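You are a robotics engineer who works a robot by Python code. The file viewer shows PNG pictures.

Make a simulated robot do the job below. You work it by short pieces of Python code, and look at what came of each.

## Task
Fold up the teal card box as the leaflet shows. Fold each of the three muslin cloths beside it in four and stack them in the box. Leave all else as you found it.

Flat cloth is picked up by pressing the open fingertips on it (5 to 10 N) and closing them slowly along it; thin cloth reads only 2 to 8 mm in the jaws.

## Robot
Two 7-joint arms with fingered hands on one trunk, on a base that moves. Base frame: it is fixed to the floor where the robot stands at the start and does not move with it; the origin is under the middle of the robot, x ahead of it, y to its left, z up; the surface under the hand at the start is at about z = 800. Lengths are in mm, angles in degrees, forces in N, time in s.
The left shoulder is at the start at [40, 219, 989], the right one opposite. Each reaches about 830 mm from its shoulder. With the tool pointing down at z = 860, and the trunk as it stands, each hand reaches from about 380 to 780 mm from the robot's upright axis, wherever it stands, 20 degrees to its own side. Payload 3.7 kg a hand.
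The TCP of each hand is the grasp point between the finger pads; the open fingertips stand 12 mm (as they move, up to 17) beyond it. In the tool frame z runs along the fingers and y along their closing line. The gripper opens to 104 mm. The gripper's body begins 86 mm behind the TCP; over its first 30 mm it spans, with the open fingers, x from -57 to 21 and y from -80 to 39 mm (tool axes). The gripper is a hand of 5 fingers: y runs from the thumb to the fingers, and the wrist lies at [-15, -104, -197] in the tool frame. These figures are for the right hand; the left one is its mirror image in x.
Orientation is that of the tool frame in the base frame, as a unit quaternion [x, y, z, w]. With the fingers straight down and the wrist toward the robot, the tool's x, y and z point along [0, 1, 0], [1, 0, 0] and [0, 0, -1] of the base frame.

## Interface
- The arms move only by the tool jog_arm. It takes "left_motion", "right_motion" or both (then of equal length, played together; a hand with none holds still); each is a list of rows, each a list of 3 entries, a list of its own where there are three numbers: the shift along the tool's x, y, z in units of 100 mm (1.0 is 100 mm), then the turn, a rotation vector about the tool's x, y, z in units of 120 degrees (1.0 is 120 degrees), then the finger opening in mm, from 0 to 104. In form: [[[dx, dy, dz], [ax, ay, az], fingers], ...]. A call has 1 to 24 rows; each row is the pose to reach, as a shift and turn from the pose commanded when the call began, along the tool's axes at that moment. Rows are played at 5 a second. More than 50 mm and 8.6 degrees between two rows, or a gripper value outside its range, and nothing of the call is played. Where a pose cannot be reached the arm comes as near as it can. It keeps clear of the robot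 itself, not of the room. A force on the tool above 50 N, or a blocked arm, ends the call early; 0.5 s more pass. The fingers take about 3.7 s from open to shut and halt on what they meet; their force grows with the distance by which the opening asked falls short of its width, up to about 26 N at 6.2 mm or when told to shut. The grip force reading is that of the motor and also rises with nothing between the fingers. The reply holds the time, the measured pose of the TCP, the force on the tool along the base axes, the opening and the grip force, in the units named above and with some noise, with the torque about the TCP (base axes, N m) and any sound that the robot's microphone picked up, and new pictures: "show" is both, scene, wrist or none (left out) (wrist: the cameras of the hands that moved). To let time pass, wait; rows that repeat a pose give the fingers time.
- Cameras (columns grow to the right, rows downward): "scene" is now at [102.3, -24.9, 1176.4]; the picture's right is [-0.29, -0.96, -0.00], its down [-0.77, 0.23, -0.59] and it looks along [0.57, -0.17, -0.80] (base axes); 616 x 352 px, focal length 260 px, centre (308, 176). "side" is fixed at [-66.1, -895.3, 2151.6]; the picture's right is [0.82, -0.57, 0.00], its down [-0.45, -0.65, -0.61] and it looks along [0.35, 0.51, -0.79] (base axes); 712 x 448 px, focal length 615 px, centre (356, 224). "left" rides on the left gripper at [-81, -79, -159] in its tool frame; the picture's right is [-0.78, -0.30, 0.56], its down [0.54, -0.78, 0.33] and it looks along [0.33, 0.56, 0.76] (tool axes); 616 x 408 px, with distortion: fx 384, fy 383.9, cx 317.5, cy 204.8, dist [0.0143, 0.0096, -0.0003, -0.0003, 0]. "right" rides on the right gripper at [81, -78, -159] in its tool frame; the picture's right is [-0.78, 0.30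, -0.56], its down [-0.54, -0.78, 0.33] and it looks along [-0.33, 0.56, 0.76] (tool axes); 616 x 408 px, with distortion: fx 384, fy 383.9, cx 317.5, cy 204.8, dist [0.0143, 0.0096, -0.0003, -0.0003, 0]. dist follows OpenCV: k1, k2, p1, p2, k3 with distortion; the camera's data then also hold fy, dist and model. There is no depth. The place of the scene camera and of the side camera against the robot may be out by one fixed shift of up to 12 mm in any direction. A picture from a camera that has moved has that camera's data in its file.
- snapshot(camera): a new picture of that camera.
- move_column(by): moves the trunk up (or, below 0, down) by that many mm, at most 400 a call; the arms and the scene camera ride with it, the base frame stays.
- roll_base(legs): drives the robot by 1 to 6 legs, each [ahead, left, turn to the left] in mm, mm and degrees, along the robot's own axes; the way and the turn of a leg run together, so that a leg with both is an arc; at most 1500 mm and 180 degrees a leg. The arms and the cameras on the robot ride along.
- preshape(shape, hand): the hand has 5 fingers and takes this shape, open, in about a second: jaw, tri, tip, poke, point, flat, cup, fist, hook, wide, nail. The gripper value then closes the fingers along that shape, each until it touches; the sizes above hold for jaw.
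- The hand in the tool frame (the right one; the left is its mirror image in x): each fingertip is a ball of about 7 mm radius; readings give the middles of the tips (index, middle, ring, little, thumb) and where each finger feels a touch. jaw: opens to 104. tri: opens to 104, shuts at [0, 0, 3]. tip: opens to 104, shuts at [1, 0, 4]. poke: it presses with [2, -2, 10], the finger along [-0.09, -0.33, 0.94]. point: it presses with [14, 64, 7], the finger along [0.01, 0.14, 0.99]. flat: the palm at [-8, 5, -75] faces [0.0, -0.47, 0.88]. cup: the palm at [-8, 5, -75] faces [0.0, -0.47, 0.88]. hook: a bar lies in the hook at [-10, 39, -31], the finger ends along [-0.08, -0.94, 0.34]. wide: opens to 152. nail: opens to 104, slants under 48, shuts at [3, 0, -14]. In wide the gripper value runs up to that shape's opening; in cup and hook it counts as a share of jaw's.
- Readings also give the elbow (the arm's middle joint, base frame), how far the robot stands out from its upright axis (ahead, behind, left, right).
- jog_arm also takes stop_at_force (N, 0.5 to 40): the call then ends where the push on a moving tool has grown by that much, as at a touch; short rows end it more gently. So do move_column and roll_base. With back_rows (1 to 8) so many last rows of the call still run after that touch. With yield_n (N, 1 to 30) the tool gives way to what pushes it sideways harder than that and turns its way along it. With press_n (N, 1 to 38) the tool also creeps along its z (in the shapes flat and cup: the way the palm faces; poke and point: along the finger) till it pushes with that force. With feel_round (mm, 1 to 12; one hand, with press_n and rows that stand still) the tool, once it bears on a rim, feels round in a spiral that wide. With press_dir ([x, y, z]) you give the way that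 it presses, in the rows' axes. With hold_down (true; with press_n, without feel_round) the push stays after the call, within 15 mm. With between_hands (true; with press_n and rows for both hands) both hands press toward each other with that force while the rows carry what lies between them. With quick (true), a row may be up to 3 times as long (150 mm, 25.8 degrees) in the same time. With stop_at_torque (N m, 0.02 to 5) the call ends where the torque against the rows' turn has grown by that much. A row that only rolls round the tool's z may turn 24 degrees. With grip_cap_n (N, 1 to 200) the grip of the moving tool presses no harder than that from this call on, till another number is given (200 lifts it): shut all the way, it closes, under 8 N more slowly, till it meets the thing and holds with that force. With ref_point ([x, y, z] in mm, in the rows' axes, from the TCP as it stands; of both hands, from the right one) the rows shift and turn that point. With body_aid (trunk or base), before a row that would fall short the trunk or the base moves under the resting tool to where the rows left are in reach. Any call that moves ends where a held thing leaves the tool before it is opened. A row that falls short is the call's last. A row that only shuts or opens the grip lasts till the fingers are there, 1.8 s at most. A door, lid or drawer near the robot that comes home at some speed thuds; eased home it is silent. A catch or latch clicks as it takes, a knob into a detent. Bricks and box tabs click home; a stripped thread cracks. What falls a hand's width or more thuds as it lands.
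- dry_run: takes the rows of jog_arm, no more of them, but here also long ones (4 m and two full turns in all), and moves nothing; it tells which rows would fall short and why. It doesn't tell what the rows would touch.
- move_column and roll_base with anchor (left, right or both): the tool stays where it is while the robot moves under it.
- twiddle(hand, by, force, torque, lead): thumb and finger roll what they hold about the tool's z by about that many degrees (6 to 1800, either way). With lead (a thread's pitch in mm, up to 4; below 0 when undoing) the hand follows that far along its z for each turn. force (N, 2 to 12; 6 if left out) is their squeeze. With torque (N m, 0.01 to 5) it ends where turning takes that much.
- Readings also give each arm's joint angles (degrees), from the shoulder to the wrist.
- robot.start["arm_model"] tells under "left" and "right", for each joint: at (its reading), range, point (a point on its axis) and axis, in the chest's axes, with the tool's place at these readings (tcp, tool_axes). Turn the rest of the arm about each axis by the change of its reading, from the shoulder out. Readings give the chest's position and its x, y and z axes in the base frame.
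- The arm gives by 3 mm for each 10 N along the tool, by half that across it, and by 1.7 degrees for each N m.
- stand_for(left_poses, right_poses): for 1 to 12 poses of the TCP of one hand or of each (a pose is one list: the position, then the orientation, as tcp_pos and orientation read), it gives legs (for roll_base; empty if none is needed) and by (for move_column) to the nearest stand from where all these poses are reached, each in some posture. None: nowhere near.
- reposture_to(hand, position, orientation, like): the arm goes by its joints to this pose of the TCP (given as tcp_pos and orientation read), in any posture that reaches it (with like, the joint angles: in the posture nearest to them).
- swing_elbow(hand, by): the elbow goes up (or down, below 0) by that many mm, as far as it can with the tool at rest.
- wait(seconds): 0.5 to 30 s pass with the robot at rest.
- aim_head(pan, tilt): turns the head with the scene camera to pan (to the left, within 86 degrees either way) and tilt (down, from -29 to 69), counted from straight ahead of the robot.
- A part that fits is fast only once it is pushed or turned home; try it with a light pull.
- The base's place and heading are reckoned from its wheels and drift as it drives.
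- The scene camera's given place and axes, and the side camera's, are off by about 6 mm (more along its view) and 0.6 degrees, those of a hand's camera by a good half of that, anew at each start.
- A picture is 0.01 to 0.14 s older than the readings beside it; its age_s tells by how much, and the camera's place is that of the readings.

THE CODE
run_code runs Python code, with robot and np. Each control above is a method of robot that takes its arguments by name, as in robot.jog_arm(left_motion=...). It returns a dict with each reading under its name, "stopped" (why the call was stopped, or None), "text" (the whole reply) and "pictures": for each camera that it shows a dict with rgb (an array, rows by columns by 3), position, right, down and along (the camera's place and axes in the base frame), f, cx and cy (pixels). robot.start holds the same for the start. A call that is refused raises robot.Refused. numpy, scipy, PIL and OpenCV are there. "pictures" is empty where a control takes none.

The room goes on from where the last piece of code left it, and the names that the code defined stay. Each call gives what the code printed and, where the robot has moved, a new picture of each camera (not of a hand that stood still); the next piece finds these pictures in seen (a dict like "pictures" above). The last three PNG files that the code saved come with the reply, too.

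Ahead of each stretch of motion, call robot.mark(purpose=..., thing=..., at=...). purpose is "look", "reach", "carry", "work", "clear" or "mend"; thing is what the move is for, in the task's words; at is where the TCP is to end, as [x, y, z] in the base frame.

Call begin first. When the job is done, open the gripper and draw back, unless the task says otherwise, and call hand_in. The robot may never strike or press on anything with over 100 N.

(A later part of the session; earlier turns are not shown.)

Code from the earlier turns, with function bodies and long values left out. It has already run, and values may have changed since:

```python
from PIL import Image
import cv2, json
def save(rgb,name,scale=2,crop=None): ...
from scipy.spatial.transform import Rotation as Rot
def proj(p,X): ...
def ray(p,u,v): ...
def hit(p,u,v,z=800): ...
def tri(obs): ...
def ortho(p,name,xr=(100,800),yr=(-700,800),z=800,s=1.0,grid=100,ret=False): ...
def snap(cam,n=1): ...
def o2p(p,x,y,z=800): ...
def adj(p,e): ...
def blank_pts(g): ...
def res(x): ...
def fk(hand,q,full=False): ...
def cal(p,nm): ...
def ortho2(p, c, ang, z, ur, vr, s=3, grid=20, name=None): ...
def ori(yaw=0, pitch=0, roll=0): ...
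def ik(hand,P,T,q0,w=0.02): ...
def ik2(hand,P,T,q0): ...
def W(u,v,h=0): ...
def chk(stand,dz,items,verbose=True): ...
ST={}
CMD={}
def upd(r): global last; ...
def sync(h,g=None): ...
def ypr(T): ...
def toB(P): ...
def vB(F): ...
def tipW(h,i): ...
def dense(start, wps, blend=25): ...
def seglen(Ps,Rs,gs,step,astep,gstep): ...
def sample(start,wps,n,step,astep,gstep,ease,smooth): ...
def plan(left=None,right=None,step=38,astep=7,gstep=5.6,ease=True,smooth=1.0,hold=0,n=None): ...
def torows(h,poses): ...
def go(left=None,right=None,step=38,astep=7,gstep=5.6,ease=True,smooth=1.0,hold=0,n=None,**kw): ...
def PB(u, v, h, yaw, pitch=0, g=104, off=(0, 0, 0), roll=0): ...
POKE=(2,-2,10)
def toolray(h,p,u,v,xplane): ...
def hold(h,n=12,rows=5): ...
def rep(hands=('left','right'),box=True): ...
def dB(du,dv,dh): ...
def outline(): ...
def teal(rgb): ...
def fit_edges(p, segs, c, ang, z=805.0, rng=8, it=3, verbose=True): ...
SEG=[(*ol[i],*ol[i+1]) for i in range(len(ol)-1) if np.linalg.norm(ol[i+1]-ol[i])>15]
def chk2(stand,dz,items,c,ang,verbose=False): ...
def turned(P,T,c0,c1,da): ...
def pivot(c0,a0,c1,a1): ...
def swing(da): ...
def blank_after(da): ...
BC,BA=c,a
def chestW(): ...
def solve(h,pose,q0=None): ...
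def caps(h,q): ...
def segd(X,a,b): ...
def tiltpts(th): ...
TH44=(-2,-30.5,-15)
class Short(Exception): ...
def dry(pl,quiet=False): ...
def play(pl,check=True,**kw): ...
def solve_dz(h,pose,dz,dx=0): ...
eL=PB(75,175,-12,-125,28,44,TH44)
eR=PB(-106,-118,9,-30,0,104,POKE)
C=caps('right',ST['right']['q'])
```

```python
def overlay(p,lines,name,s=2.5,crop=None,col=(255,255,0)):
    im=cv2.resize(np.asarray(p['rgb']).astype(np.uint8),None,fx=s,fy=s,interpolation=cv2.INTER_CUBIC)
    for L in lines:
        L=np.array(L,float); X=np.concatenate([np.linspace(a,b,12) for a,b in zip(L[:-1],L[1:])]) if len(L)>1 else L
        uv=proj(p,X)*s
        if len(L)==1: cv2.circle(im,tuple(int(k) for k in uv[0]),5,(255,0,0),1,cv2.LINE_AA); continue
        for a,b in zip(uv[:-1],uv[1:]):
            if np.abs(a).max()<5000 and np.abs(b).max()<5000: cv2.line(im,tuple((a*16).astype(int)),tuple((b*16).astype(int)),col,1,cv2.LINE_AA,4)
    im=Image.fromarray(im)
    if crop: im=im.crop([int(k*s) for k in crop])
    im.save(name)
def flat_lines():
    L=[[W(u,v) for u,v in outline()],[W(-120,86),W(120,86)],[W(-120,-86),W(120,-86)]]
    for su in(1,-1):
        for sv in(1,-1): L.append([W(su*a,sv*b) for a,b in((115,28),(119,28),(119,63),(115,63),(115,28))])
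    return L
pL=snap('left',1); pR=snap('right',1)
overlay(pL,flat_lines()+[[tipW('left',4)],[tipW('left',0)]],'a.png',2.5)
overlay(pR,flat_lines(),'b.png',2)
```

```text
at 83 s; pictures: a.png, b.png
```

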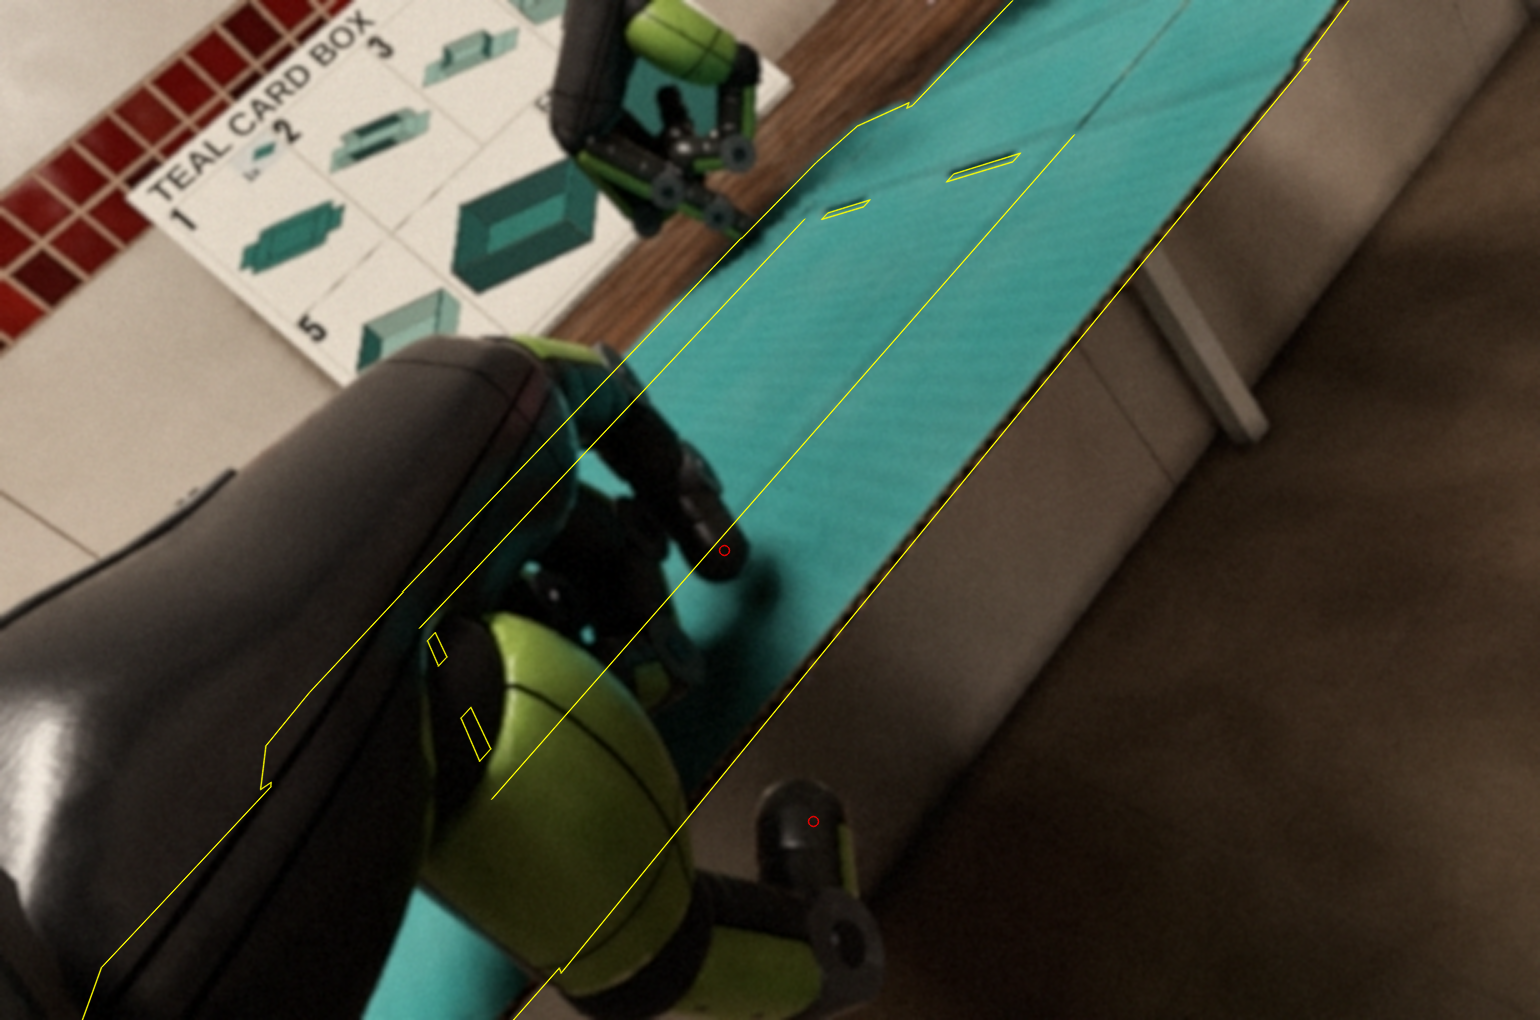

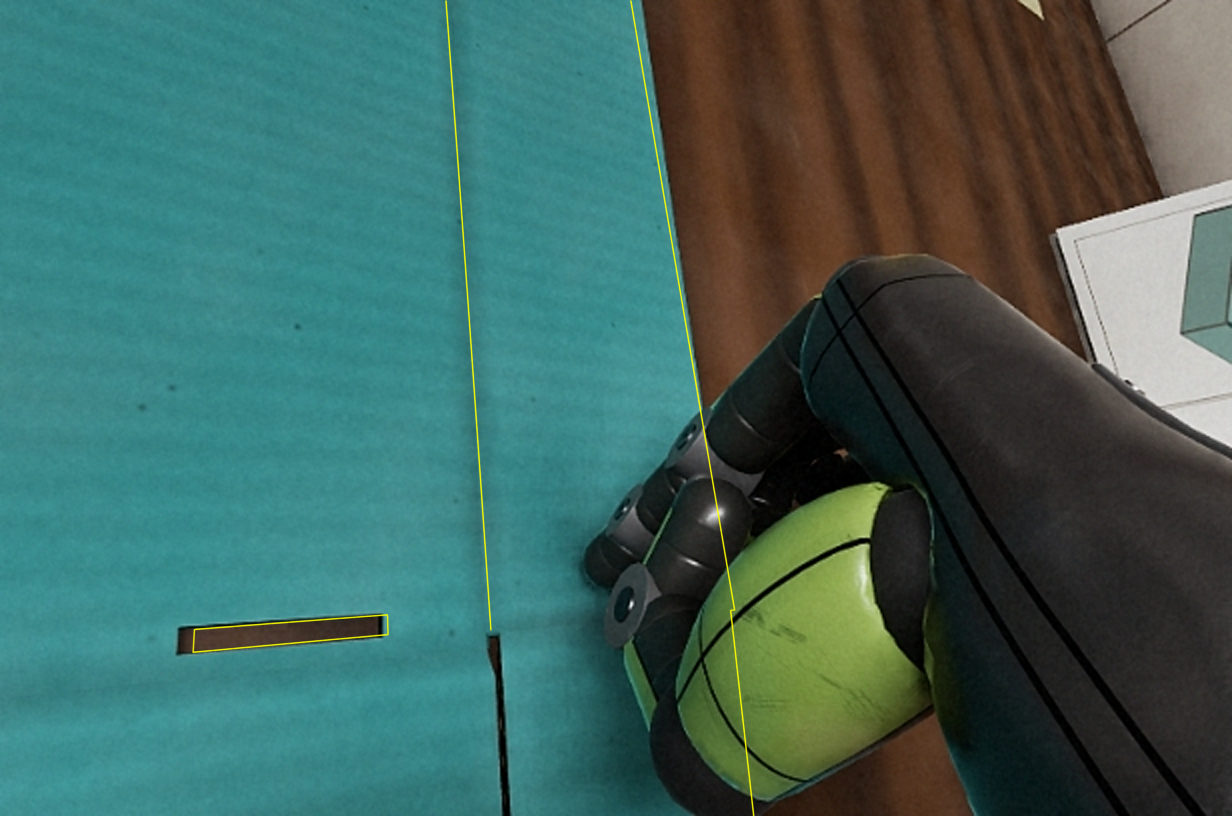

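```python
TH44=(-1.7,-29.5,-14.6); IX44=(-1,29.1,-14)
def tilt(th,r=230,pitch=None):
    t=np.radians(th); return PB(70,-86+r*np.cos(t)+8.5*np.sin(t),-1.5+r*np.sin(t)-8.5*np.cos(t),-125,28-0.35*th if pitch is None else pitch,44,TH44)
robot.mark(purpose="work", thing="teal card box", at=list(tilt(44)[0].round()))
go(left=[PB(73,165,-14,-125,28,44,TH44),PB(70,145,-14,-125,28,44,TH44)]+[tilt(t) for t in(1,5,10,15,22)],step=16,smooth=0.3); rep()
```

```text
t 85.7 | stopped:  | left_touch: [-, -, -, -, [0.6, -26.3, -19.1]] / right_still pressing with: 10 / right_touch: [[4.8, 2.8, 11.1], -, -, -, -]
 L P[141.2  45.2 879.6] ypr[-29.7  20.7  -0.2] g43.9 gf0.1 | box: idx[38.9 86.4 98. ] th[ 70.9 131.6  78. ] F[ 0.  -0.  -1.9]
 R P[379. -92. 814.] ypr[65.8  0.5 -0.1] g0.0 gf0.0 | box: idx[-105.4 -117.6    6.3] th[-107.5 -113.    50.2] F[-0.2  3.1 12.8]
at 86 s; pictures: scene, left, side
```

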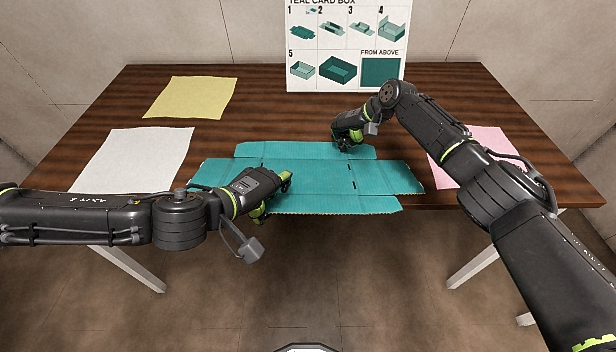

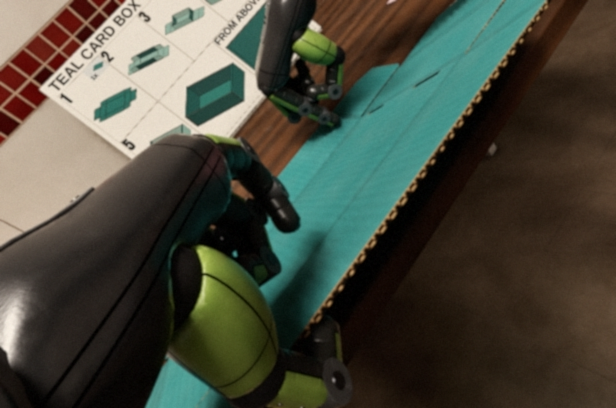

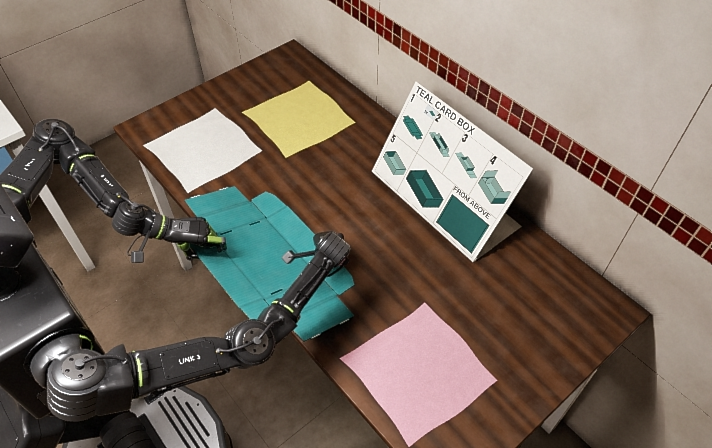

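```python
sync('right',104); hold('right',18,3); rep(['right'])
go(left=[tilt(t) for t in(27,33,39,44)],step=22,smooth=0); rep()
```

```text
t 86.4 | stopped:  | left_mean force: [-0.01, 0.17, -2.0] / left_touch: [-, -, -, -, [-0.4, -26.4, -20.6]] / right_mean force: [-3.22, -0.35, 14.67] / right_still pressing with: 18 / right_touch: [[4.4, 3.5, 10.9], -, -, -, -]
 R P[378.9 -92.6 813.3] ypr[65.8  0.7 -0.2] g0.0 gf0.0 | box: idx[-106.  -117.4    5.6] th[-108.2 -112.7   49.4] F[ 0.2  3.3 17.7]
t 87.9 | stopped:  | left_touch: [-, -, -, -, [2.1, -24.4, -18.0]] / right_still pressing with: 18 / right_touch: [[4.7, 4.3, 11.6], -, -, -, -]
 L P[184.7  50.2 951.9] ypr[-29.7  12.9  -0. ] g44.4 gf0.1 | box: idx[ 38.   40.2 167. ] th[ 71.7  87.8 154.4] F[ 0.2  0.6 -2. ]
 R P[379.  -92.7 813.7] ypr[65.8  0.5 -0.2] g0.0 gf0.1 | box: idx[-105.5 -118.1    5.8] th[-108.2 -112.8   49.8] F[ 0.7  3.1 18.9]
at 88 s; pictures: scene, left, side
```

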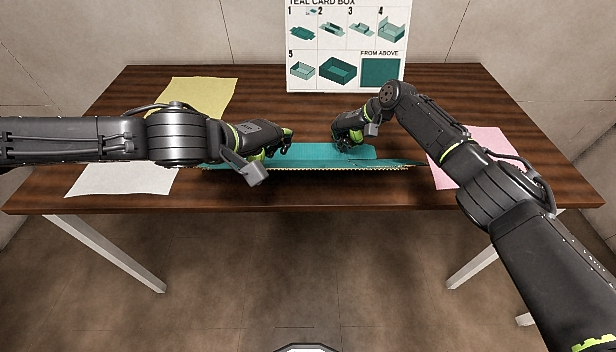

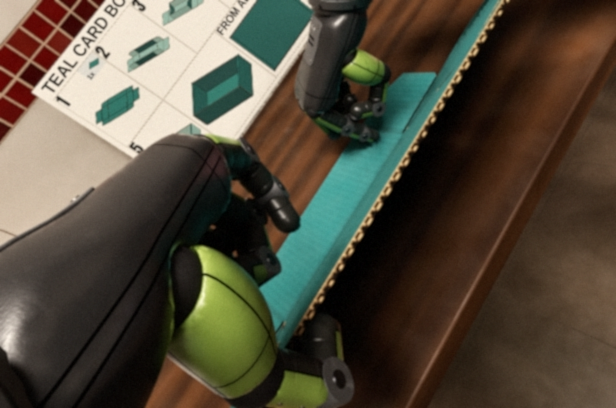

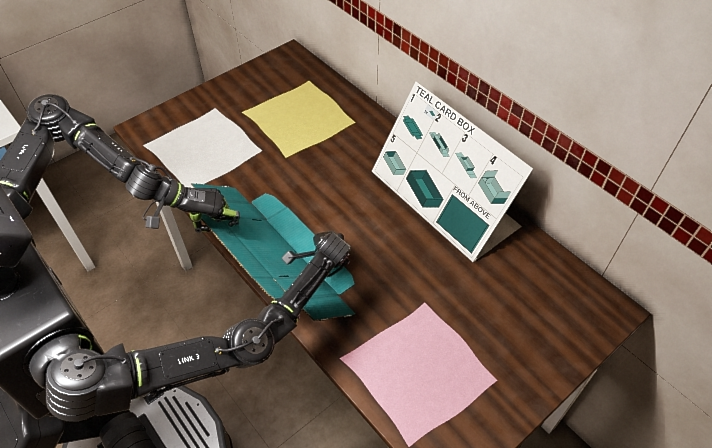

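```python
go(left=[tilt(t) for t in(39,33,27)],step=25,smooth=0); rep()
pS=snap('scene',1); pD=snap('side',2); pL=snap('left',1)
def tiltlines(th):
    t=np.radians(th); f=lambda u,v:W(u,-86+(v+86)*np.cos(t),(v+86)*np.sin(t)) if v>-86 else W(u,v)
    return [[f(u,v) for u,v in outline()],[f(-120,86),f(120,86)]]
overlay(cal(pS,'scene'),tiltlines(27),'a.png',4,(150,100,470,240))
overlay(cal(pD,'side'),tiltlines(27),'b.png',6,(160,160,380,360))
```

```text
t 89.2 | stopped:  | left_touch: [-, -, -, -, [1.6, -25.1, -19.7]] / right_still pressing with: 18 / right_touch: [[5.2, 3.7, 9.4], -, -, -, -]
 L P[148.4  46.3 897.9] ypr[-29.6  18.6  -0.5] g44.4 gf0.2 | box: idx[ 38.9  78.4 115.5] th[ 71.7 124.8  97.1] F[ 0.1  0.4 -0.6]
 R P[379.2 -92.2 813. ] ypr[65.8  0.5 -0.2] g0.0 gf0.1 | box: idx[-105.7 -118.5    5.1] th[-107.7 -113.1   49.1] F[ 1.1  2.6 18.2]
at 89 s; pictures: scene, left, side, a.png, b.png
```

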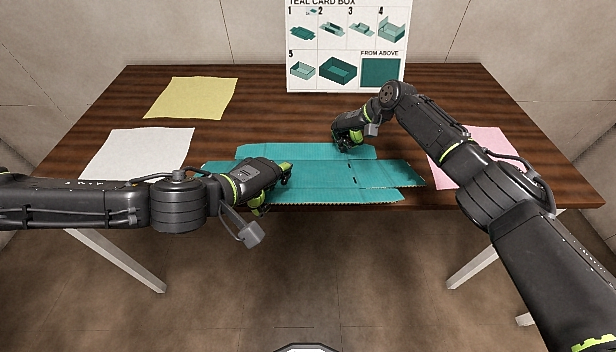

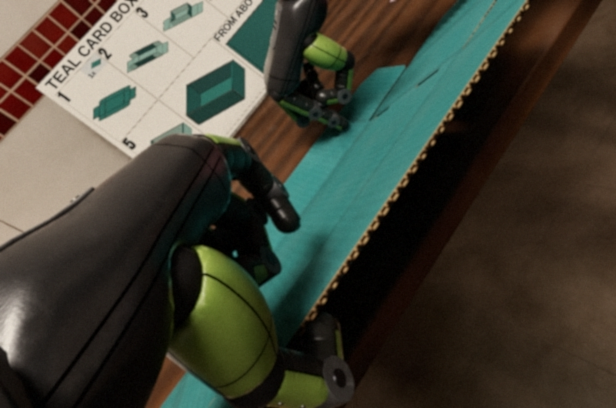

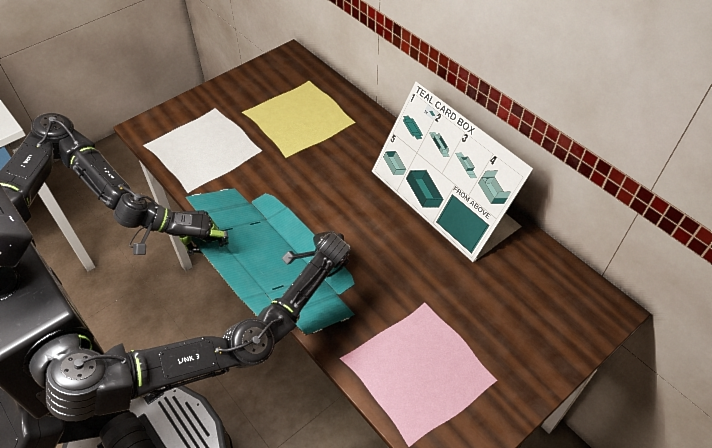

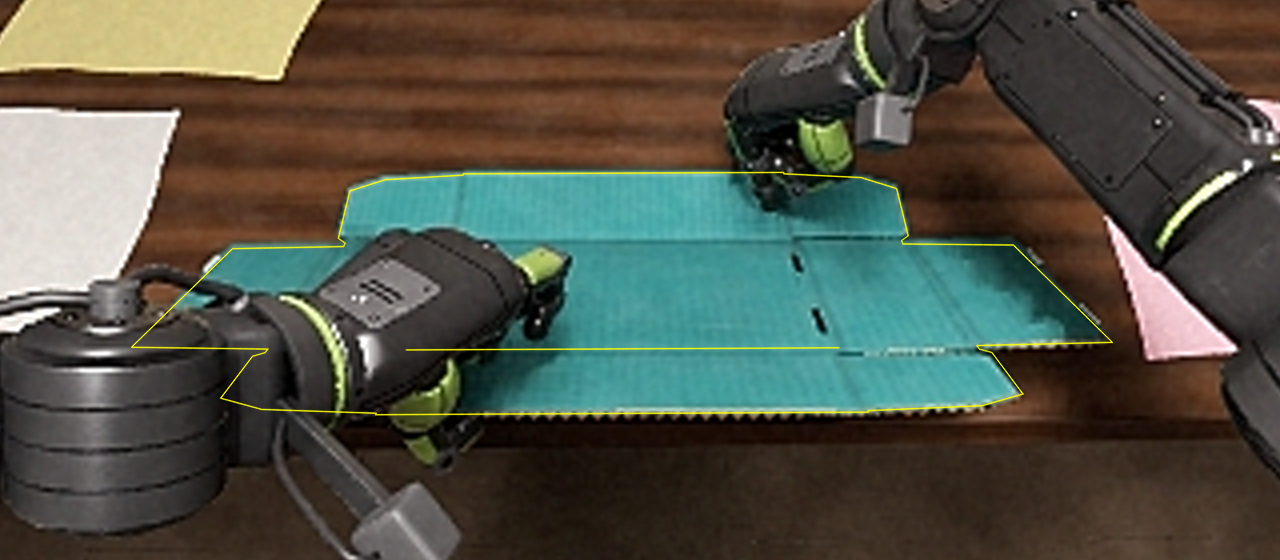

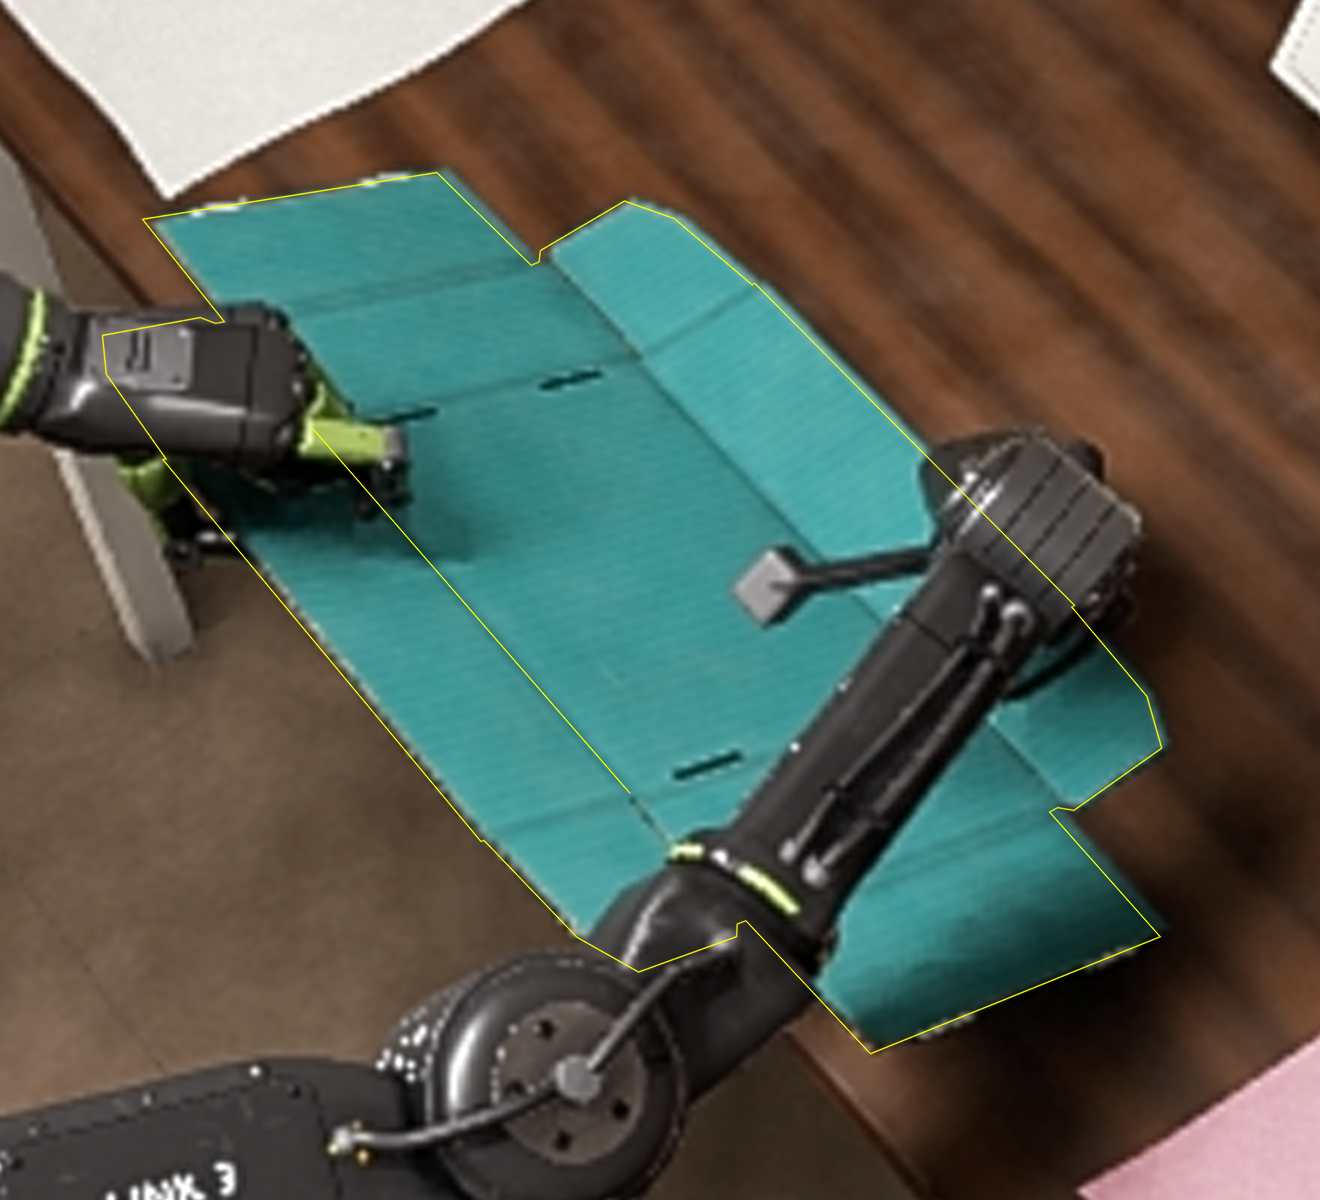

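```python
sync('right',104); Pr,Tr,_=CMD['right']
eR=PB(-45,0,14,-12,0,104,POKE,roll=12); print('hand top leans to',vB(eR[1]@np.array([0,0,-70.])))
eR=PB(-45,0,14,-12,0,104,POKE,roll=-12); print('hand top leans to',vB(eR[1]@np.array([0,0,-70.])))
```

```text
hand top leans to [ -3.  -14.2  68.5]
hand top leans to [ 3.  14.2 68.5]
at 89 s; pictures: none, as the robot has not moved
```

```python
robot.mark(purpose="reach", thing="teal card box", at=list(eR[0].round()))
go(right=[(Pr+dB(0,4,35),Tr,104)],left=[tilt(20)],step=18,smooth=0)
go(right=[(eR[0]+dB(-25,-50,45),eR[1],104),eR],left=[tilt(t) for t in(14,7,2)]+[PB(70,146,-13,-125,28,44,TH44)],step=25,smooth=0.6); rep()
pS=snap('scene',1); SEGN=[s for s in SEG if min(s[1],s[3])>-85]
c,a=fit_edges(cal(pS,'scene'),SEGN,BC,BA,rng=12,it=4)
ortho2(cal(pS,'scene'),c,a,805,(-330,330),(-200,185),2.2,name='a.png');
```

```text
!! right off by 13.7 [ -0.6  -4.6 -12.9]
!! right off by 12.9 [ -0.7  -4.  -12.2]
t 92.1 | stopped:  | right_touch: [[5.7, 3.9, 10.7], -, -, -, -]
 L P[126.8  43.3 794.4] ypr[-29.7  28.2  -0.1] g44.7 gf0.1 | box: idx[ 40.2 103.6  15.5] th[ 71.1 146.4 -11.6] F[-0.1  0.1 -0.1]
 R P[253.4 -44.  817. ] ypr[ 83.4  -0.7 -11.8] g0.0 gf0.1 | box: idx[-46.5   3.5   8.5] th[-47.3  14.8  51.3] F[-0.3  0.1  0.7]
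fit [255.5   2.7] 95.16 n 76 res 0.3
at 92 s; pictures: scene, right, left, side, a.png
```

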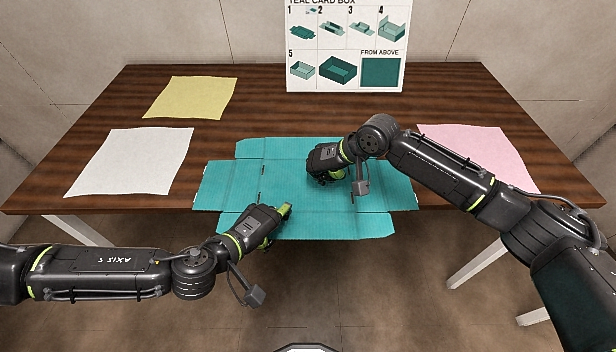

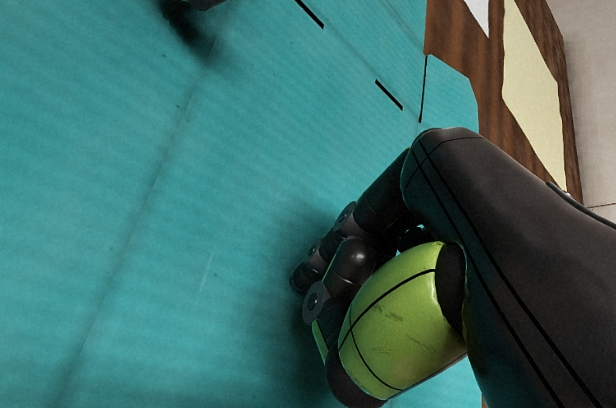

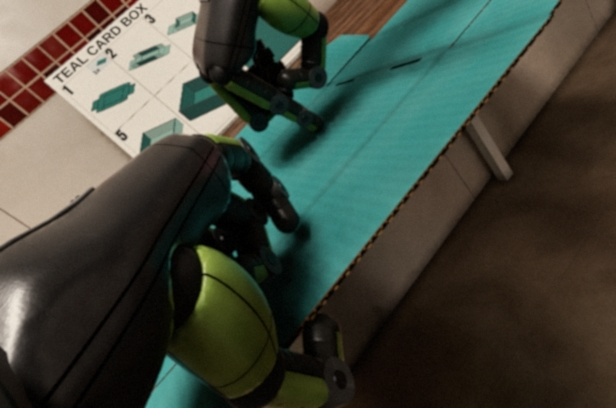

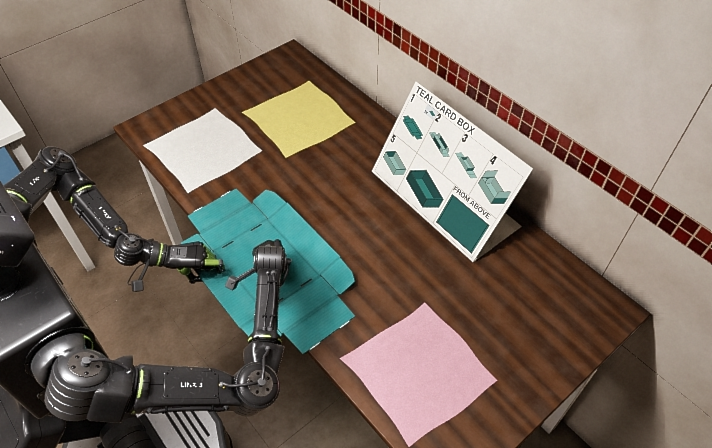

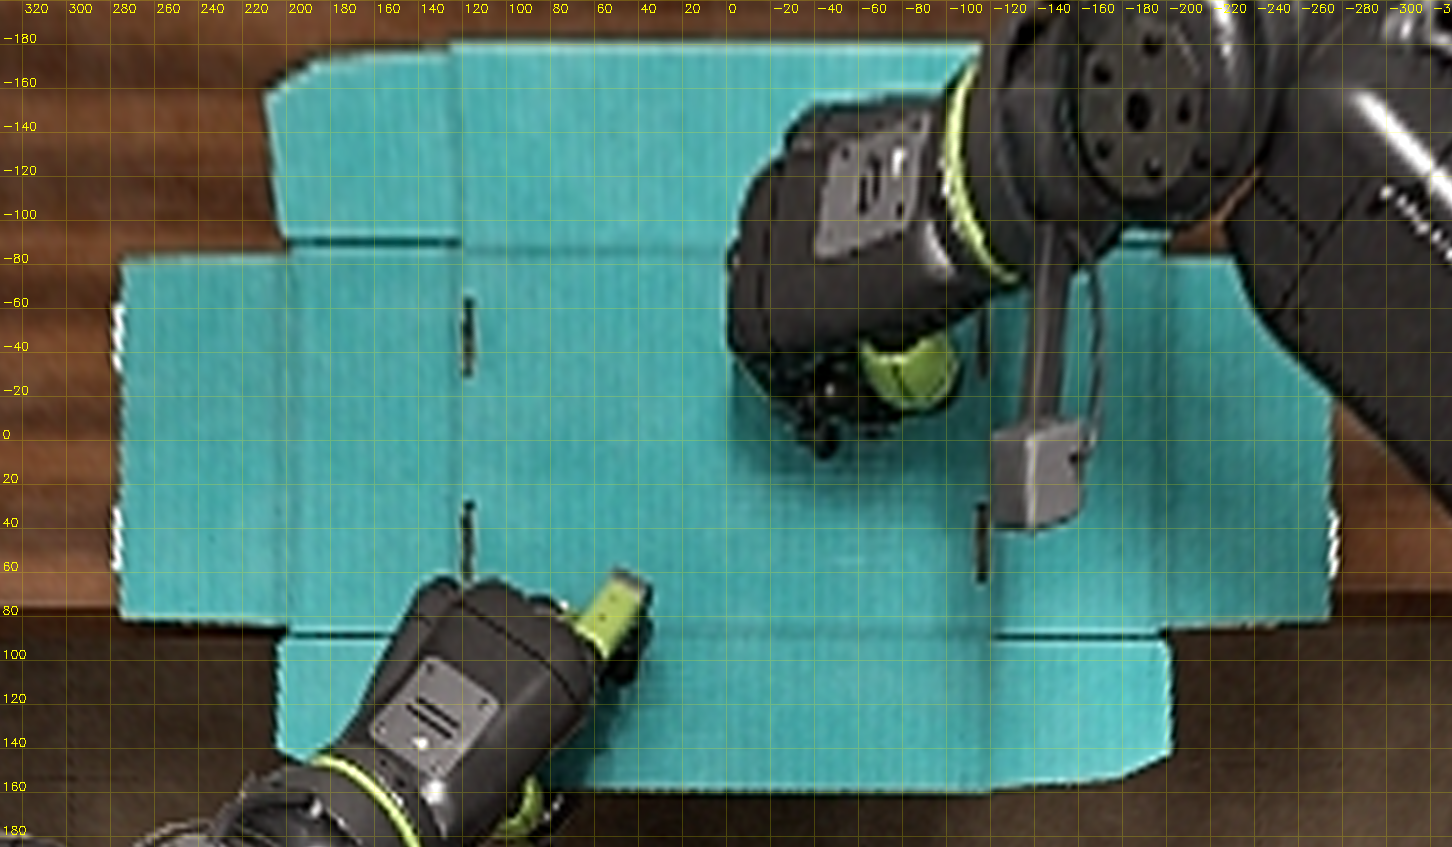

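```python
BC,BA=c,a
sync('right',104); sync('left',44); hold('right',24,6); rep(['right'])
def nearwall(th,r=60):
    t=np.radians(th); f=min(th,100)/100
    return PB(70-8*f,86+r*np.cos(t)+8.5*np.sin(t),-1.5+r*np.sin(t)-8.5*np.cos(t),-125+22*f,28-18*f,44,TH44)
robot.mark(purpose="work", thing="teal card box", at=list(nearwall(112)[0].round()))
go(left=[PB(70,146,-13,-125,28,44,TH44)]+[nearwall(t) for t in range(5,61,5)],step=11,smooth=0); rep()
```

```text
t 93.8 | stopped:  | left_mean force: [-0.12, 0.23, -0.24] / right_mean force: [-3.93, 2.97, 17.09] / right_still pressing with: 24 / right_touch: [[5.8, 0.5, 10.1], -, -, -, -]
 R P[255.3 -42.9 816.1] ypr[ 83.5   0.5 -12. ] g0.0 gf0.0 | box: idx[-47.9   6.9   8.1] th[-46.6  18.6  50.3] F[ 4.8  4.9 23.6]
t 95.9 | stopped:  | left_touch: [-, -, -, -, [0.4, -24.4, -17.1]] / right_still pressing with: 24 / right_touch: [[4.9, 1.4, 10.8], -, -, -, -]
 L P[155.8  49.3 845.6] ypr[-16.7  17.3  -0. ] g44.4 gf0.1 | box: idx[45.7 73.6 62.6] th[ 67.5 126.2  46. ] F[ 1.5  2.7 -4.2]
 R P[256.8 -44.5 816.3] ypr[ 83.4   0.5 -12.2] g0.0 gf0.1 | box: idx[-47.3   5.7   8.7] th[-48.3  17.4  50.4] F[ 4.1  2.2 23.4]
at 96 s; pictures: scene, right, left, side
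```

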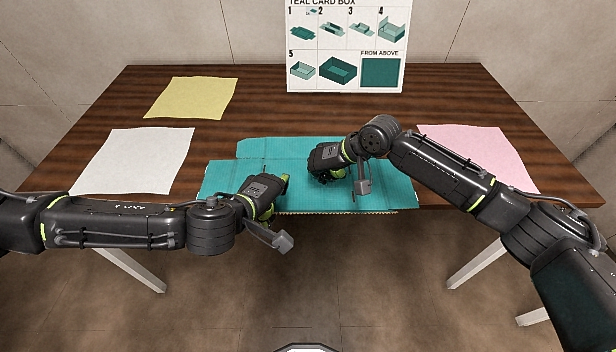

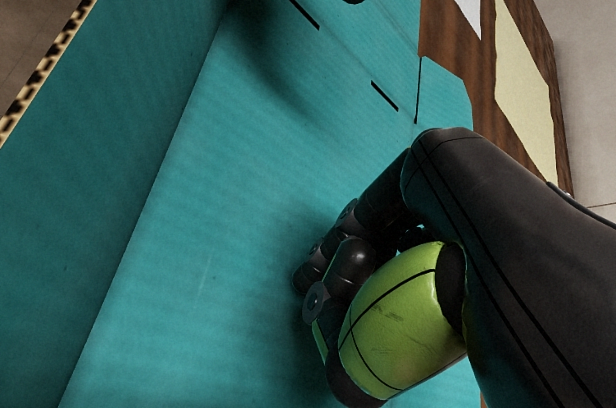

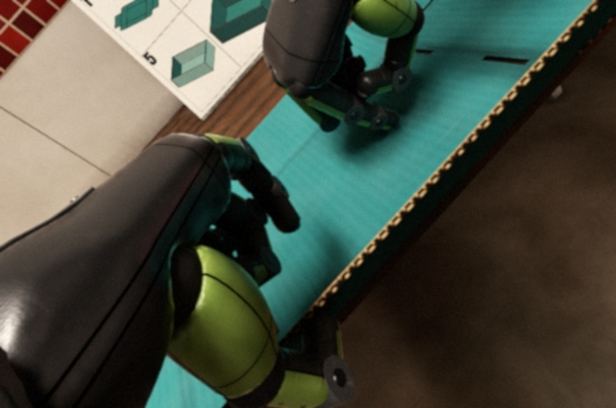

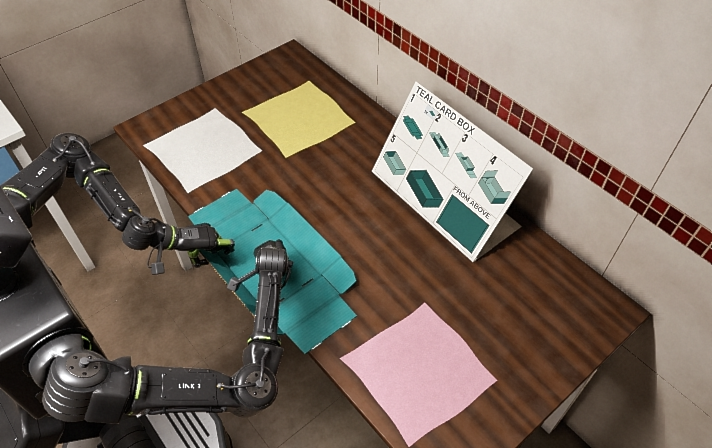

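```python
def model(A):
    # A: N,F wall angles; eNL,eNR,eFL,eFR ear angles; oL,oR outer end walls; iL,iR total fold of the inner wall
    r=lambda k:np.radians(A.get(k,0)); L={}
    for k,sv in(('N',1),('F',-1)):
        t=r(k); d=np.array([0,sv*np.cos(t),np.sin(t)]); n=np.array([0,-sv*np.sin(t),np.cos(t)]); o=np.array([0,sv*86,0.]); U=np.array([1,0,0.])
        L[k]=[o+120.5*U,o+120.5*U+73.5*d,o-120.5*U+73.5*d,o-120.5*U,o+120.5*U]
        for e,su in(('L',1),('R',-1)):
            p=r('e'+k+e); w=su*U*np.cos(p)+n*np.sin(p); b=o+su*120.5*U
            L['e'+k+e]=[b+w*x+d*y for x,y in((0,3.5),(77,3.5),(82,7),(82,55.5),(57.5,67.5),(0,72))]
    for e,su in(('L',1),('R',-1)):
        t=r('o'+e); i=r('i'+e); V=np.array([0,1,0.]); f=lambda a:np.array([su*np.cos(a),0,np.sin(a)]); o=np.array([su*123.5,0,0]); p1=o+73*f(t); p2=p1+6*f(t+i/2); p3=p2+71.5*f(t+i)
        L['o'+e]=[o+88*V,p1+88*V,p1-88*V,o-88*V]; L['i'+e]=[p2+84*V,p3+80.7*V,p3-80.7*V,p2-84*V,p2+84*V]
    for su in(1,-1):
        for sv in(1,-1): L[f's{su}{sv}']=[np.array([su*a,sv*b,0]) for a,b in((115,28),(119,28),(119,63),(115,63),(115,28))]
    return {k:[W(*p) for p in v] for k,v in L.items()}
def wall_angle(p,uv,sv):
    # angle of a long wall from a pixel on its top edge (inner corner)
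    best=min(np.arange(0,170,.25),key=lambda th:(lambda a,b:abs(np.cross(np.r_[b-a,0],np.r_[np.array(uv)-a,0])[2])/np.linalg.norm(b-a))(*[proj(p,W(u,sv*(86+73.5*np.cos(np.radians(th))),73.5*np.sin(np.radians(th)))) for u in(-100,100)]) if th>50 else 1e9); return best
go(left=[nearwall(t) for t in range(65,116,5)],step=12,smooth=0); rep()
go(left=[nearwall(t,62) for t in (105,95,84)],step=16,smooth=0); rep(['left'])
A=dict(N=90,F=20)
pS=snap('scene',1); pR=snap('right',1)
overlay(cal(pS,'scene'),model(A).values(),'a.png',5,(170,110,450,240)); overlay(pR,model(A).values(),'b.png',2)
```

```text
!! left off by 4.2 [-3.  -0.1  2.9]
t 97.6 | stopped:  | left_touch: [-, -, -, -, [1.2, -24.0, -7.3]] / right_still pressing with: 24 / right_touch: [[5.3, 0.1, 10.3], -, -, -, -]
 L P[210.4  55.5 855.1] ypr[-7.8 10.  -0.4] g44.4 gf0.1 | box: idx[49.9 14.8 69. ] th[63.7 71.8 59.7] F[1.6 4.  0.9]
 R P[258.2 -45.3 816.2] ypr[ 83.4   0.6 -12.3] g0.0 gf0.1 | box: idx[-48.2   4.3   8.6] th[-49.3  16.1  50.3] F[ 2.   2.6 26. ]
t 98.7 | stopped:  | left_touch: [-, -, -, -, [-0.3, -23.2, -14.9]] / right_still pressing with: 24 / right_touch: [[4.4, 2.4, 10.5], -, -, -, -]
 L P[179.4  52.5 857.8] ypr[-11.1  12.9  -0.2] g44.4 gf0.1 | box: idx[48.5 47.4 73. ] th[ 64.1 103.1  60.3] F[-0.3  1.2 -0.9]
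at 99 s; pictures: scene, left, side, a.png, b.png
```

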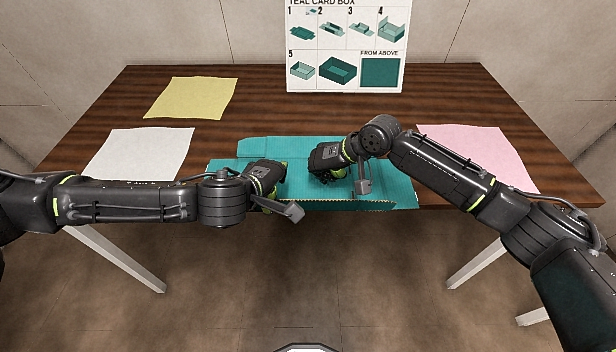

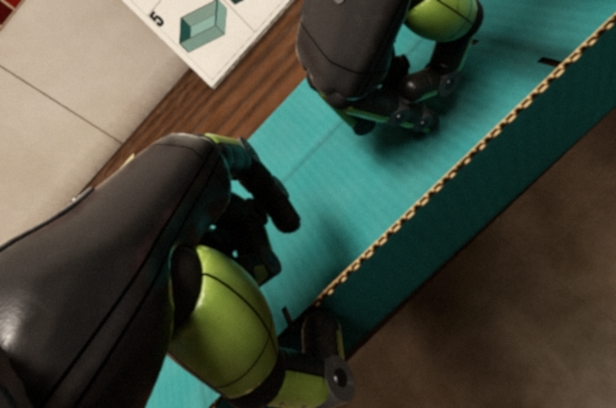

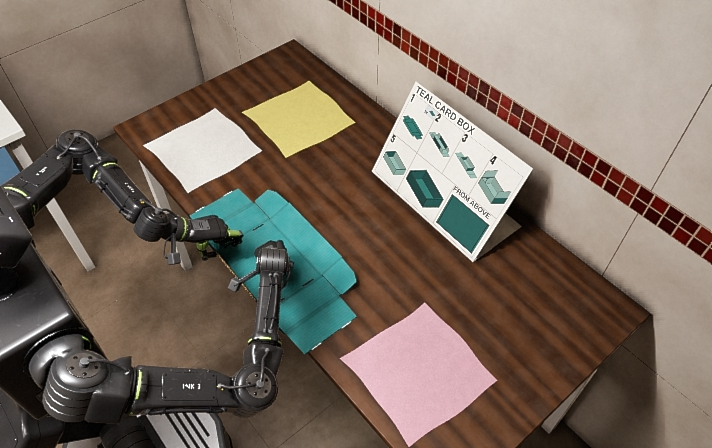

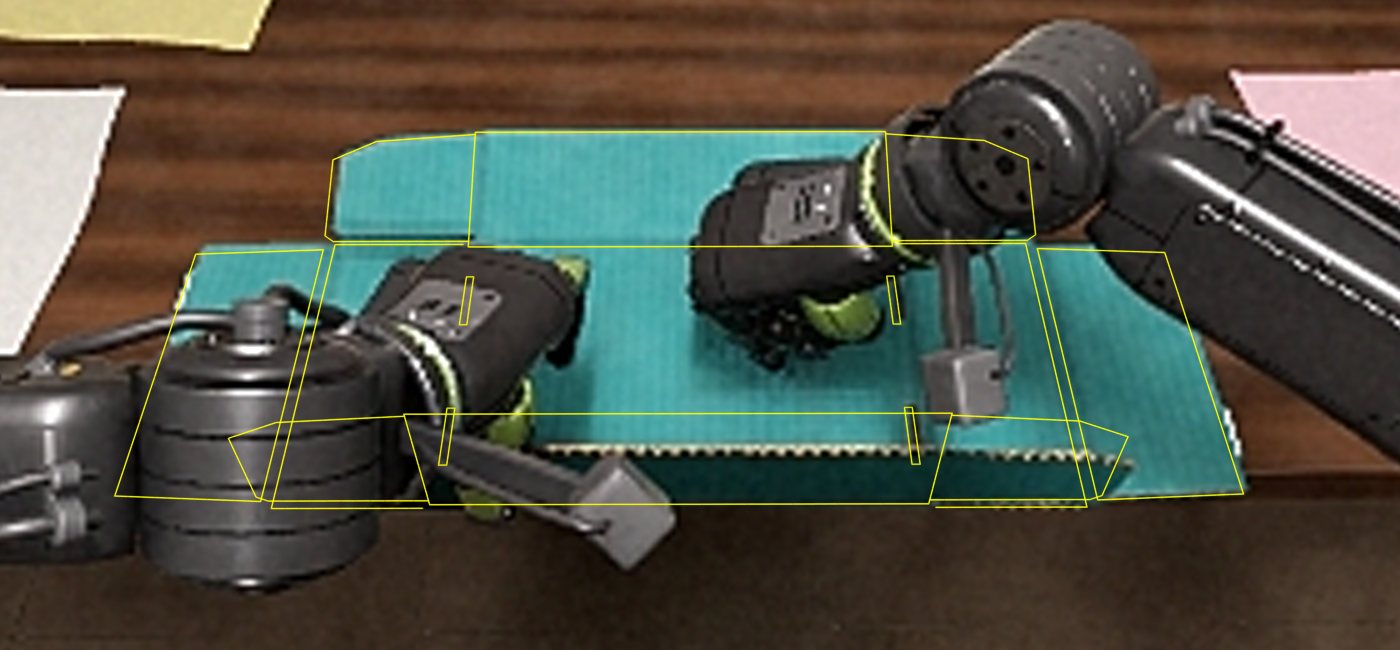

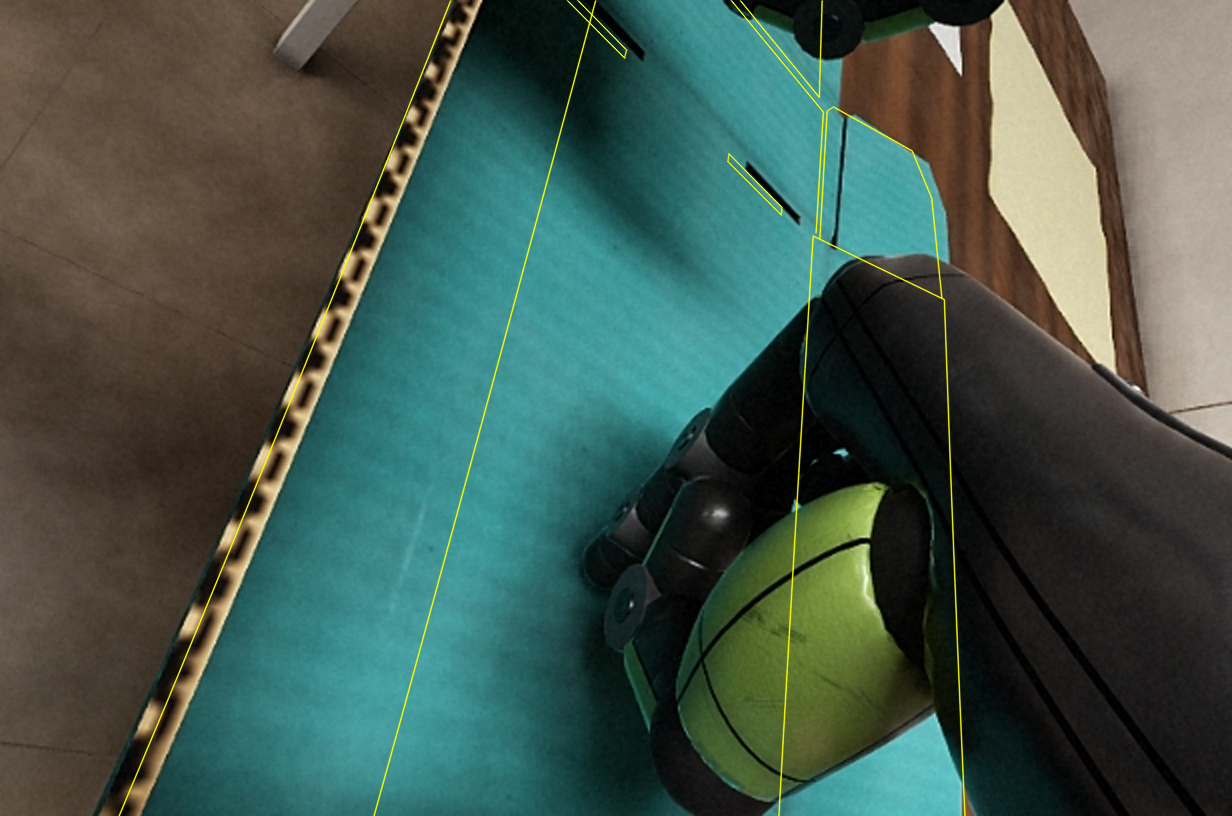

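```python
BC=BC+dB(0,-3,0)[:2]
def lean(h,droll,n=24,rows=4):
    # roll the pressing hand about its fingertip, about the box's long axis, keeping the push
    sync(h); P,T,g=CMD[h]; c=P+T@np.array([5 if h=='right' else -5,2,10.5]); Rr=Rot.from_rotvec(dB(1,0,0)*np.radians(droll)).as_matrix()
    go(**{h:[(c+Rr@(P-c),Rr@T,g)]},n=rows,press_n=n,hold_down=True)
print(vB(Rot.from_rotvec(dB(1,0,0)*np.radians(20)).as_matrix()@np.array([0,0,70.])))
lean('right',19,20); rep(['right'])
go(left=[nearwall(t) for t in range(90,151,5)],step=16,smooth=0); rep()
pR1=snap('right',1)
go(left=[nearwall(t,62) for t in (140,130,120,110,100,90,82)],step=22,smooth=0); rep(['left'])
pS=snap('scene',1); pR=snap('right',1)
overlay(cal(pS,'scene'),model(A).values(),'a.png',5,(170,110,450,240)); overlay(pR,model(A).values(),'b.png',2); overlay(pR1,model(dict(N=145,F=20)).values(),'c.png',2)
```

```text
[  0.  -23.9  65.8]
t 99.9 | stopped:  | left_touch: [-, -, -, -, [0.9, -22.9, -15.2]] / right_still pressing with: 20 / right_touch: [[4.9, 2.2, 10.1], -, -, -, -]
 R P[262.  -45.2 813.6] ypr[84.  -3.7  6.5] g0.0 gf0.1 | box: idx[-49.4   4.4   6.9] th[-49.8   2.8  50.1] F[ 0.3  1.9 22.4]
!! left off by 7.8 [-4.4 -0.7  6.4]
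t 101.5 | stopped:  | left_touch: [-, -, -, -, [3.7, -25.9, -6.2]] / right_still pressing with: 20 / right_touch: [[5.1, 3.4, 10.9], -, -, -, -]
 L P[241.9  57.9 838. ] ypr[-7.6  9.6 -0.2] g45.4 gf0.0 | box: idx[ 49.5 -13.9  51.7] th[62.3 43.6 42.3] F[ 2.7 11.1 10.6]
 R P[261.9 -46.9 814.8] ypr[83.7 -3.8  6.6] g0.0 gf0.0 | box: idx[-48.6   2.5   7.9] th[-49.6   3.1  51.4] F[-2.  -0.5 22.2]
t 103.0 | stopped:  | right_still pressing with: 20 / right_touch: [[4.8, 2.0, 11.4], -, -, -, -]
 L P[181.5  52.3 856.8] ypr[-11.8  13.3  -0.2] g44.4 gf0.1 | box: idx[47.8 48.5 72.1] th[ 64.5 104.3  59.6] F[-0.1 -0.1 -0.1]
at 103 s; pictures: scene, right, side, a.png, b.png, c.png
```

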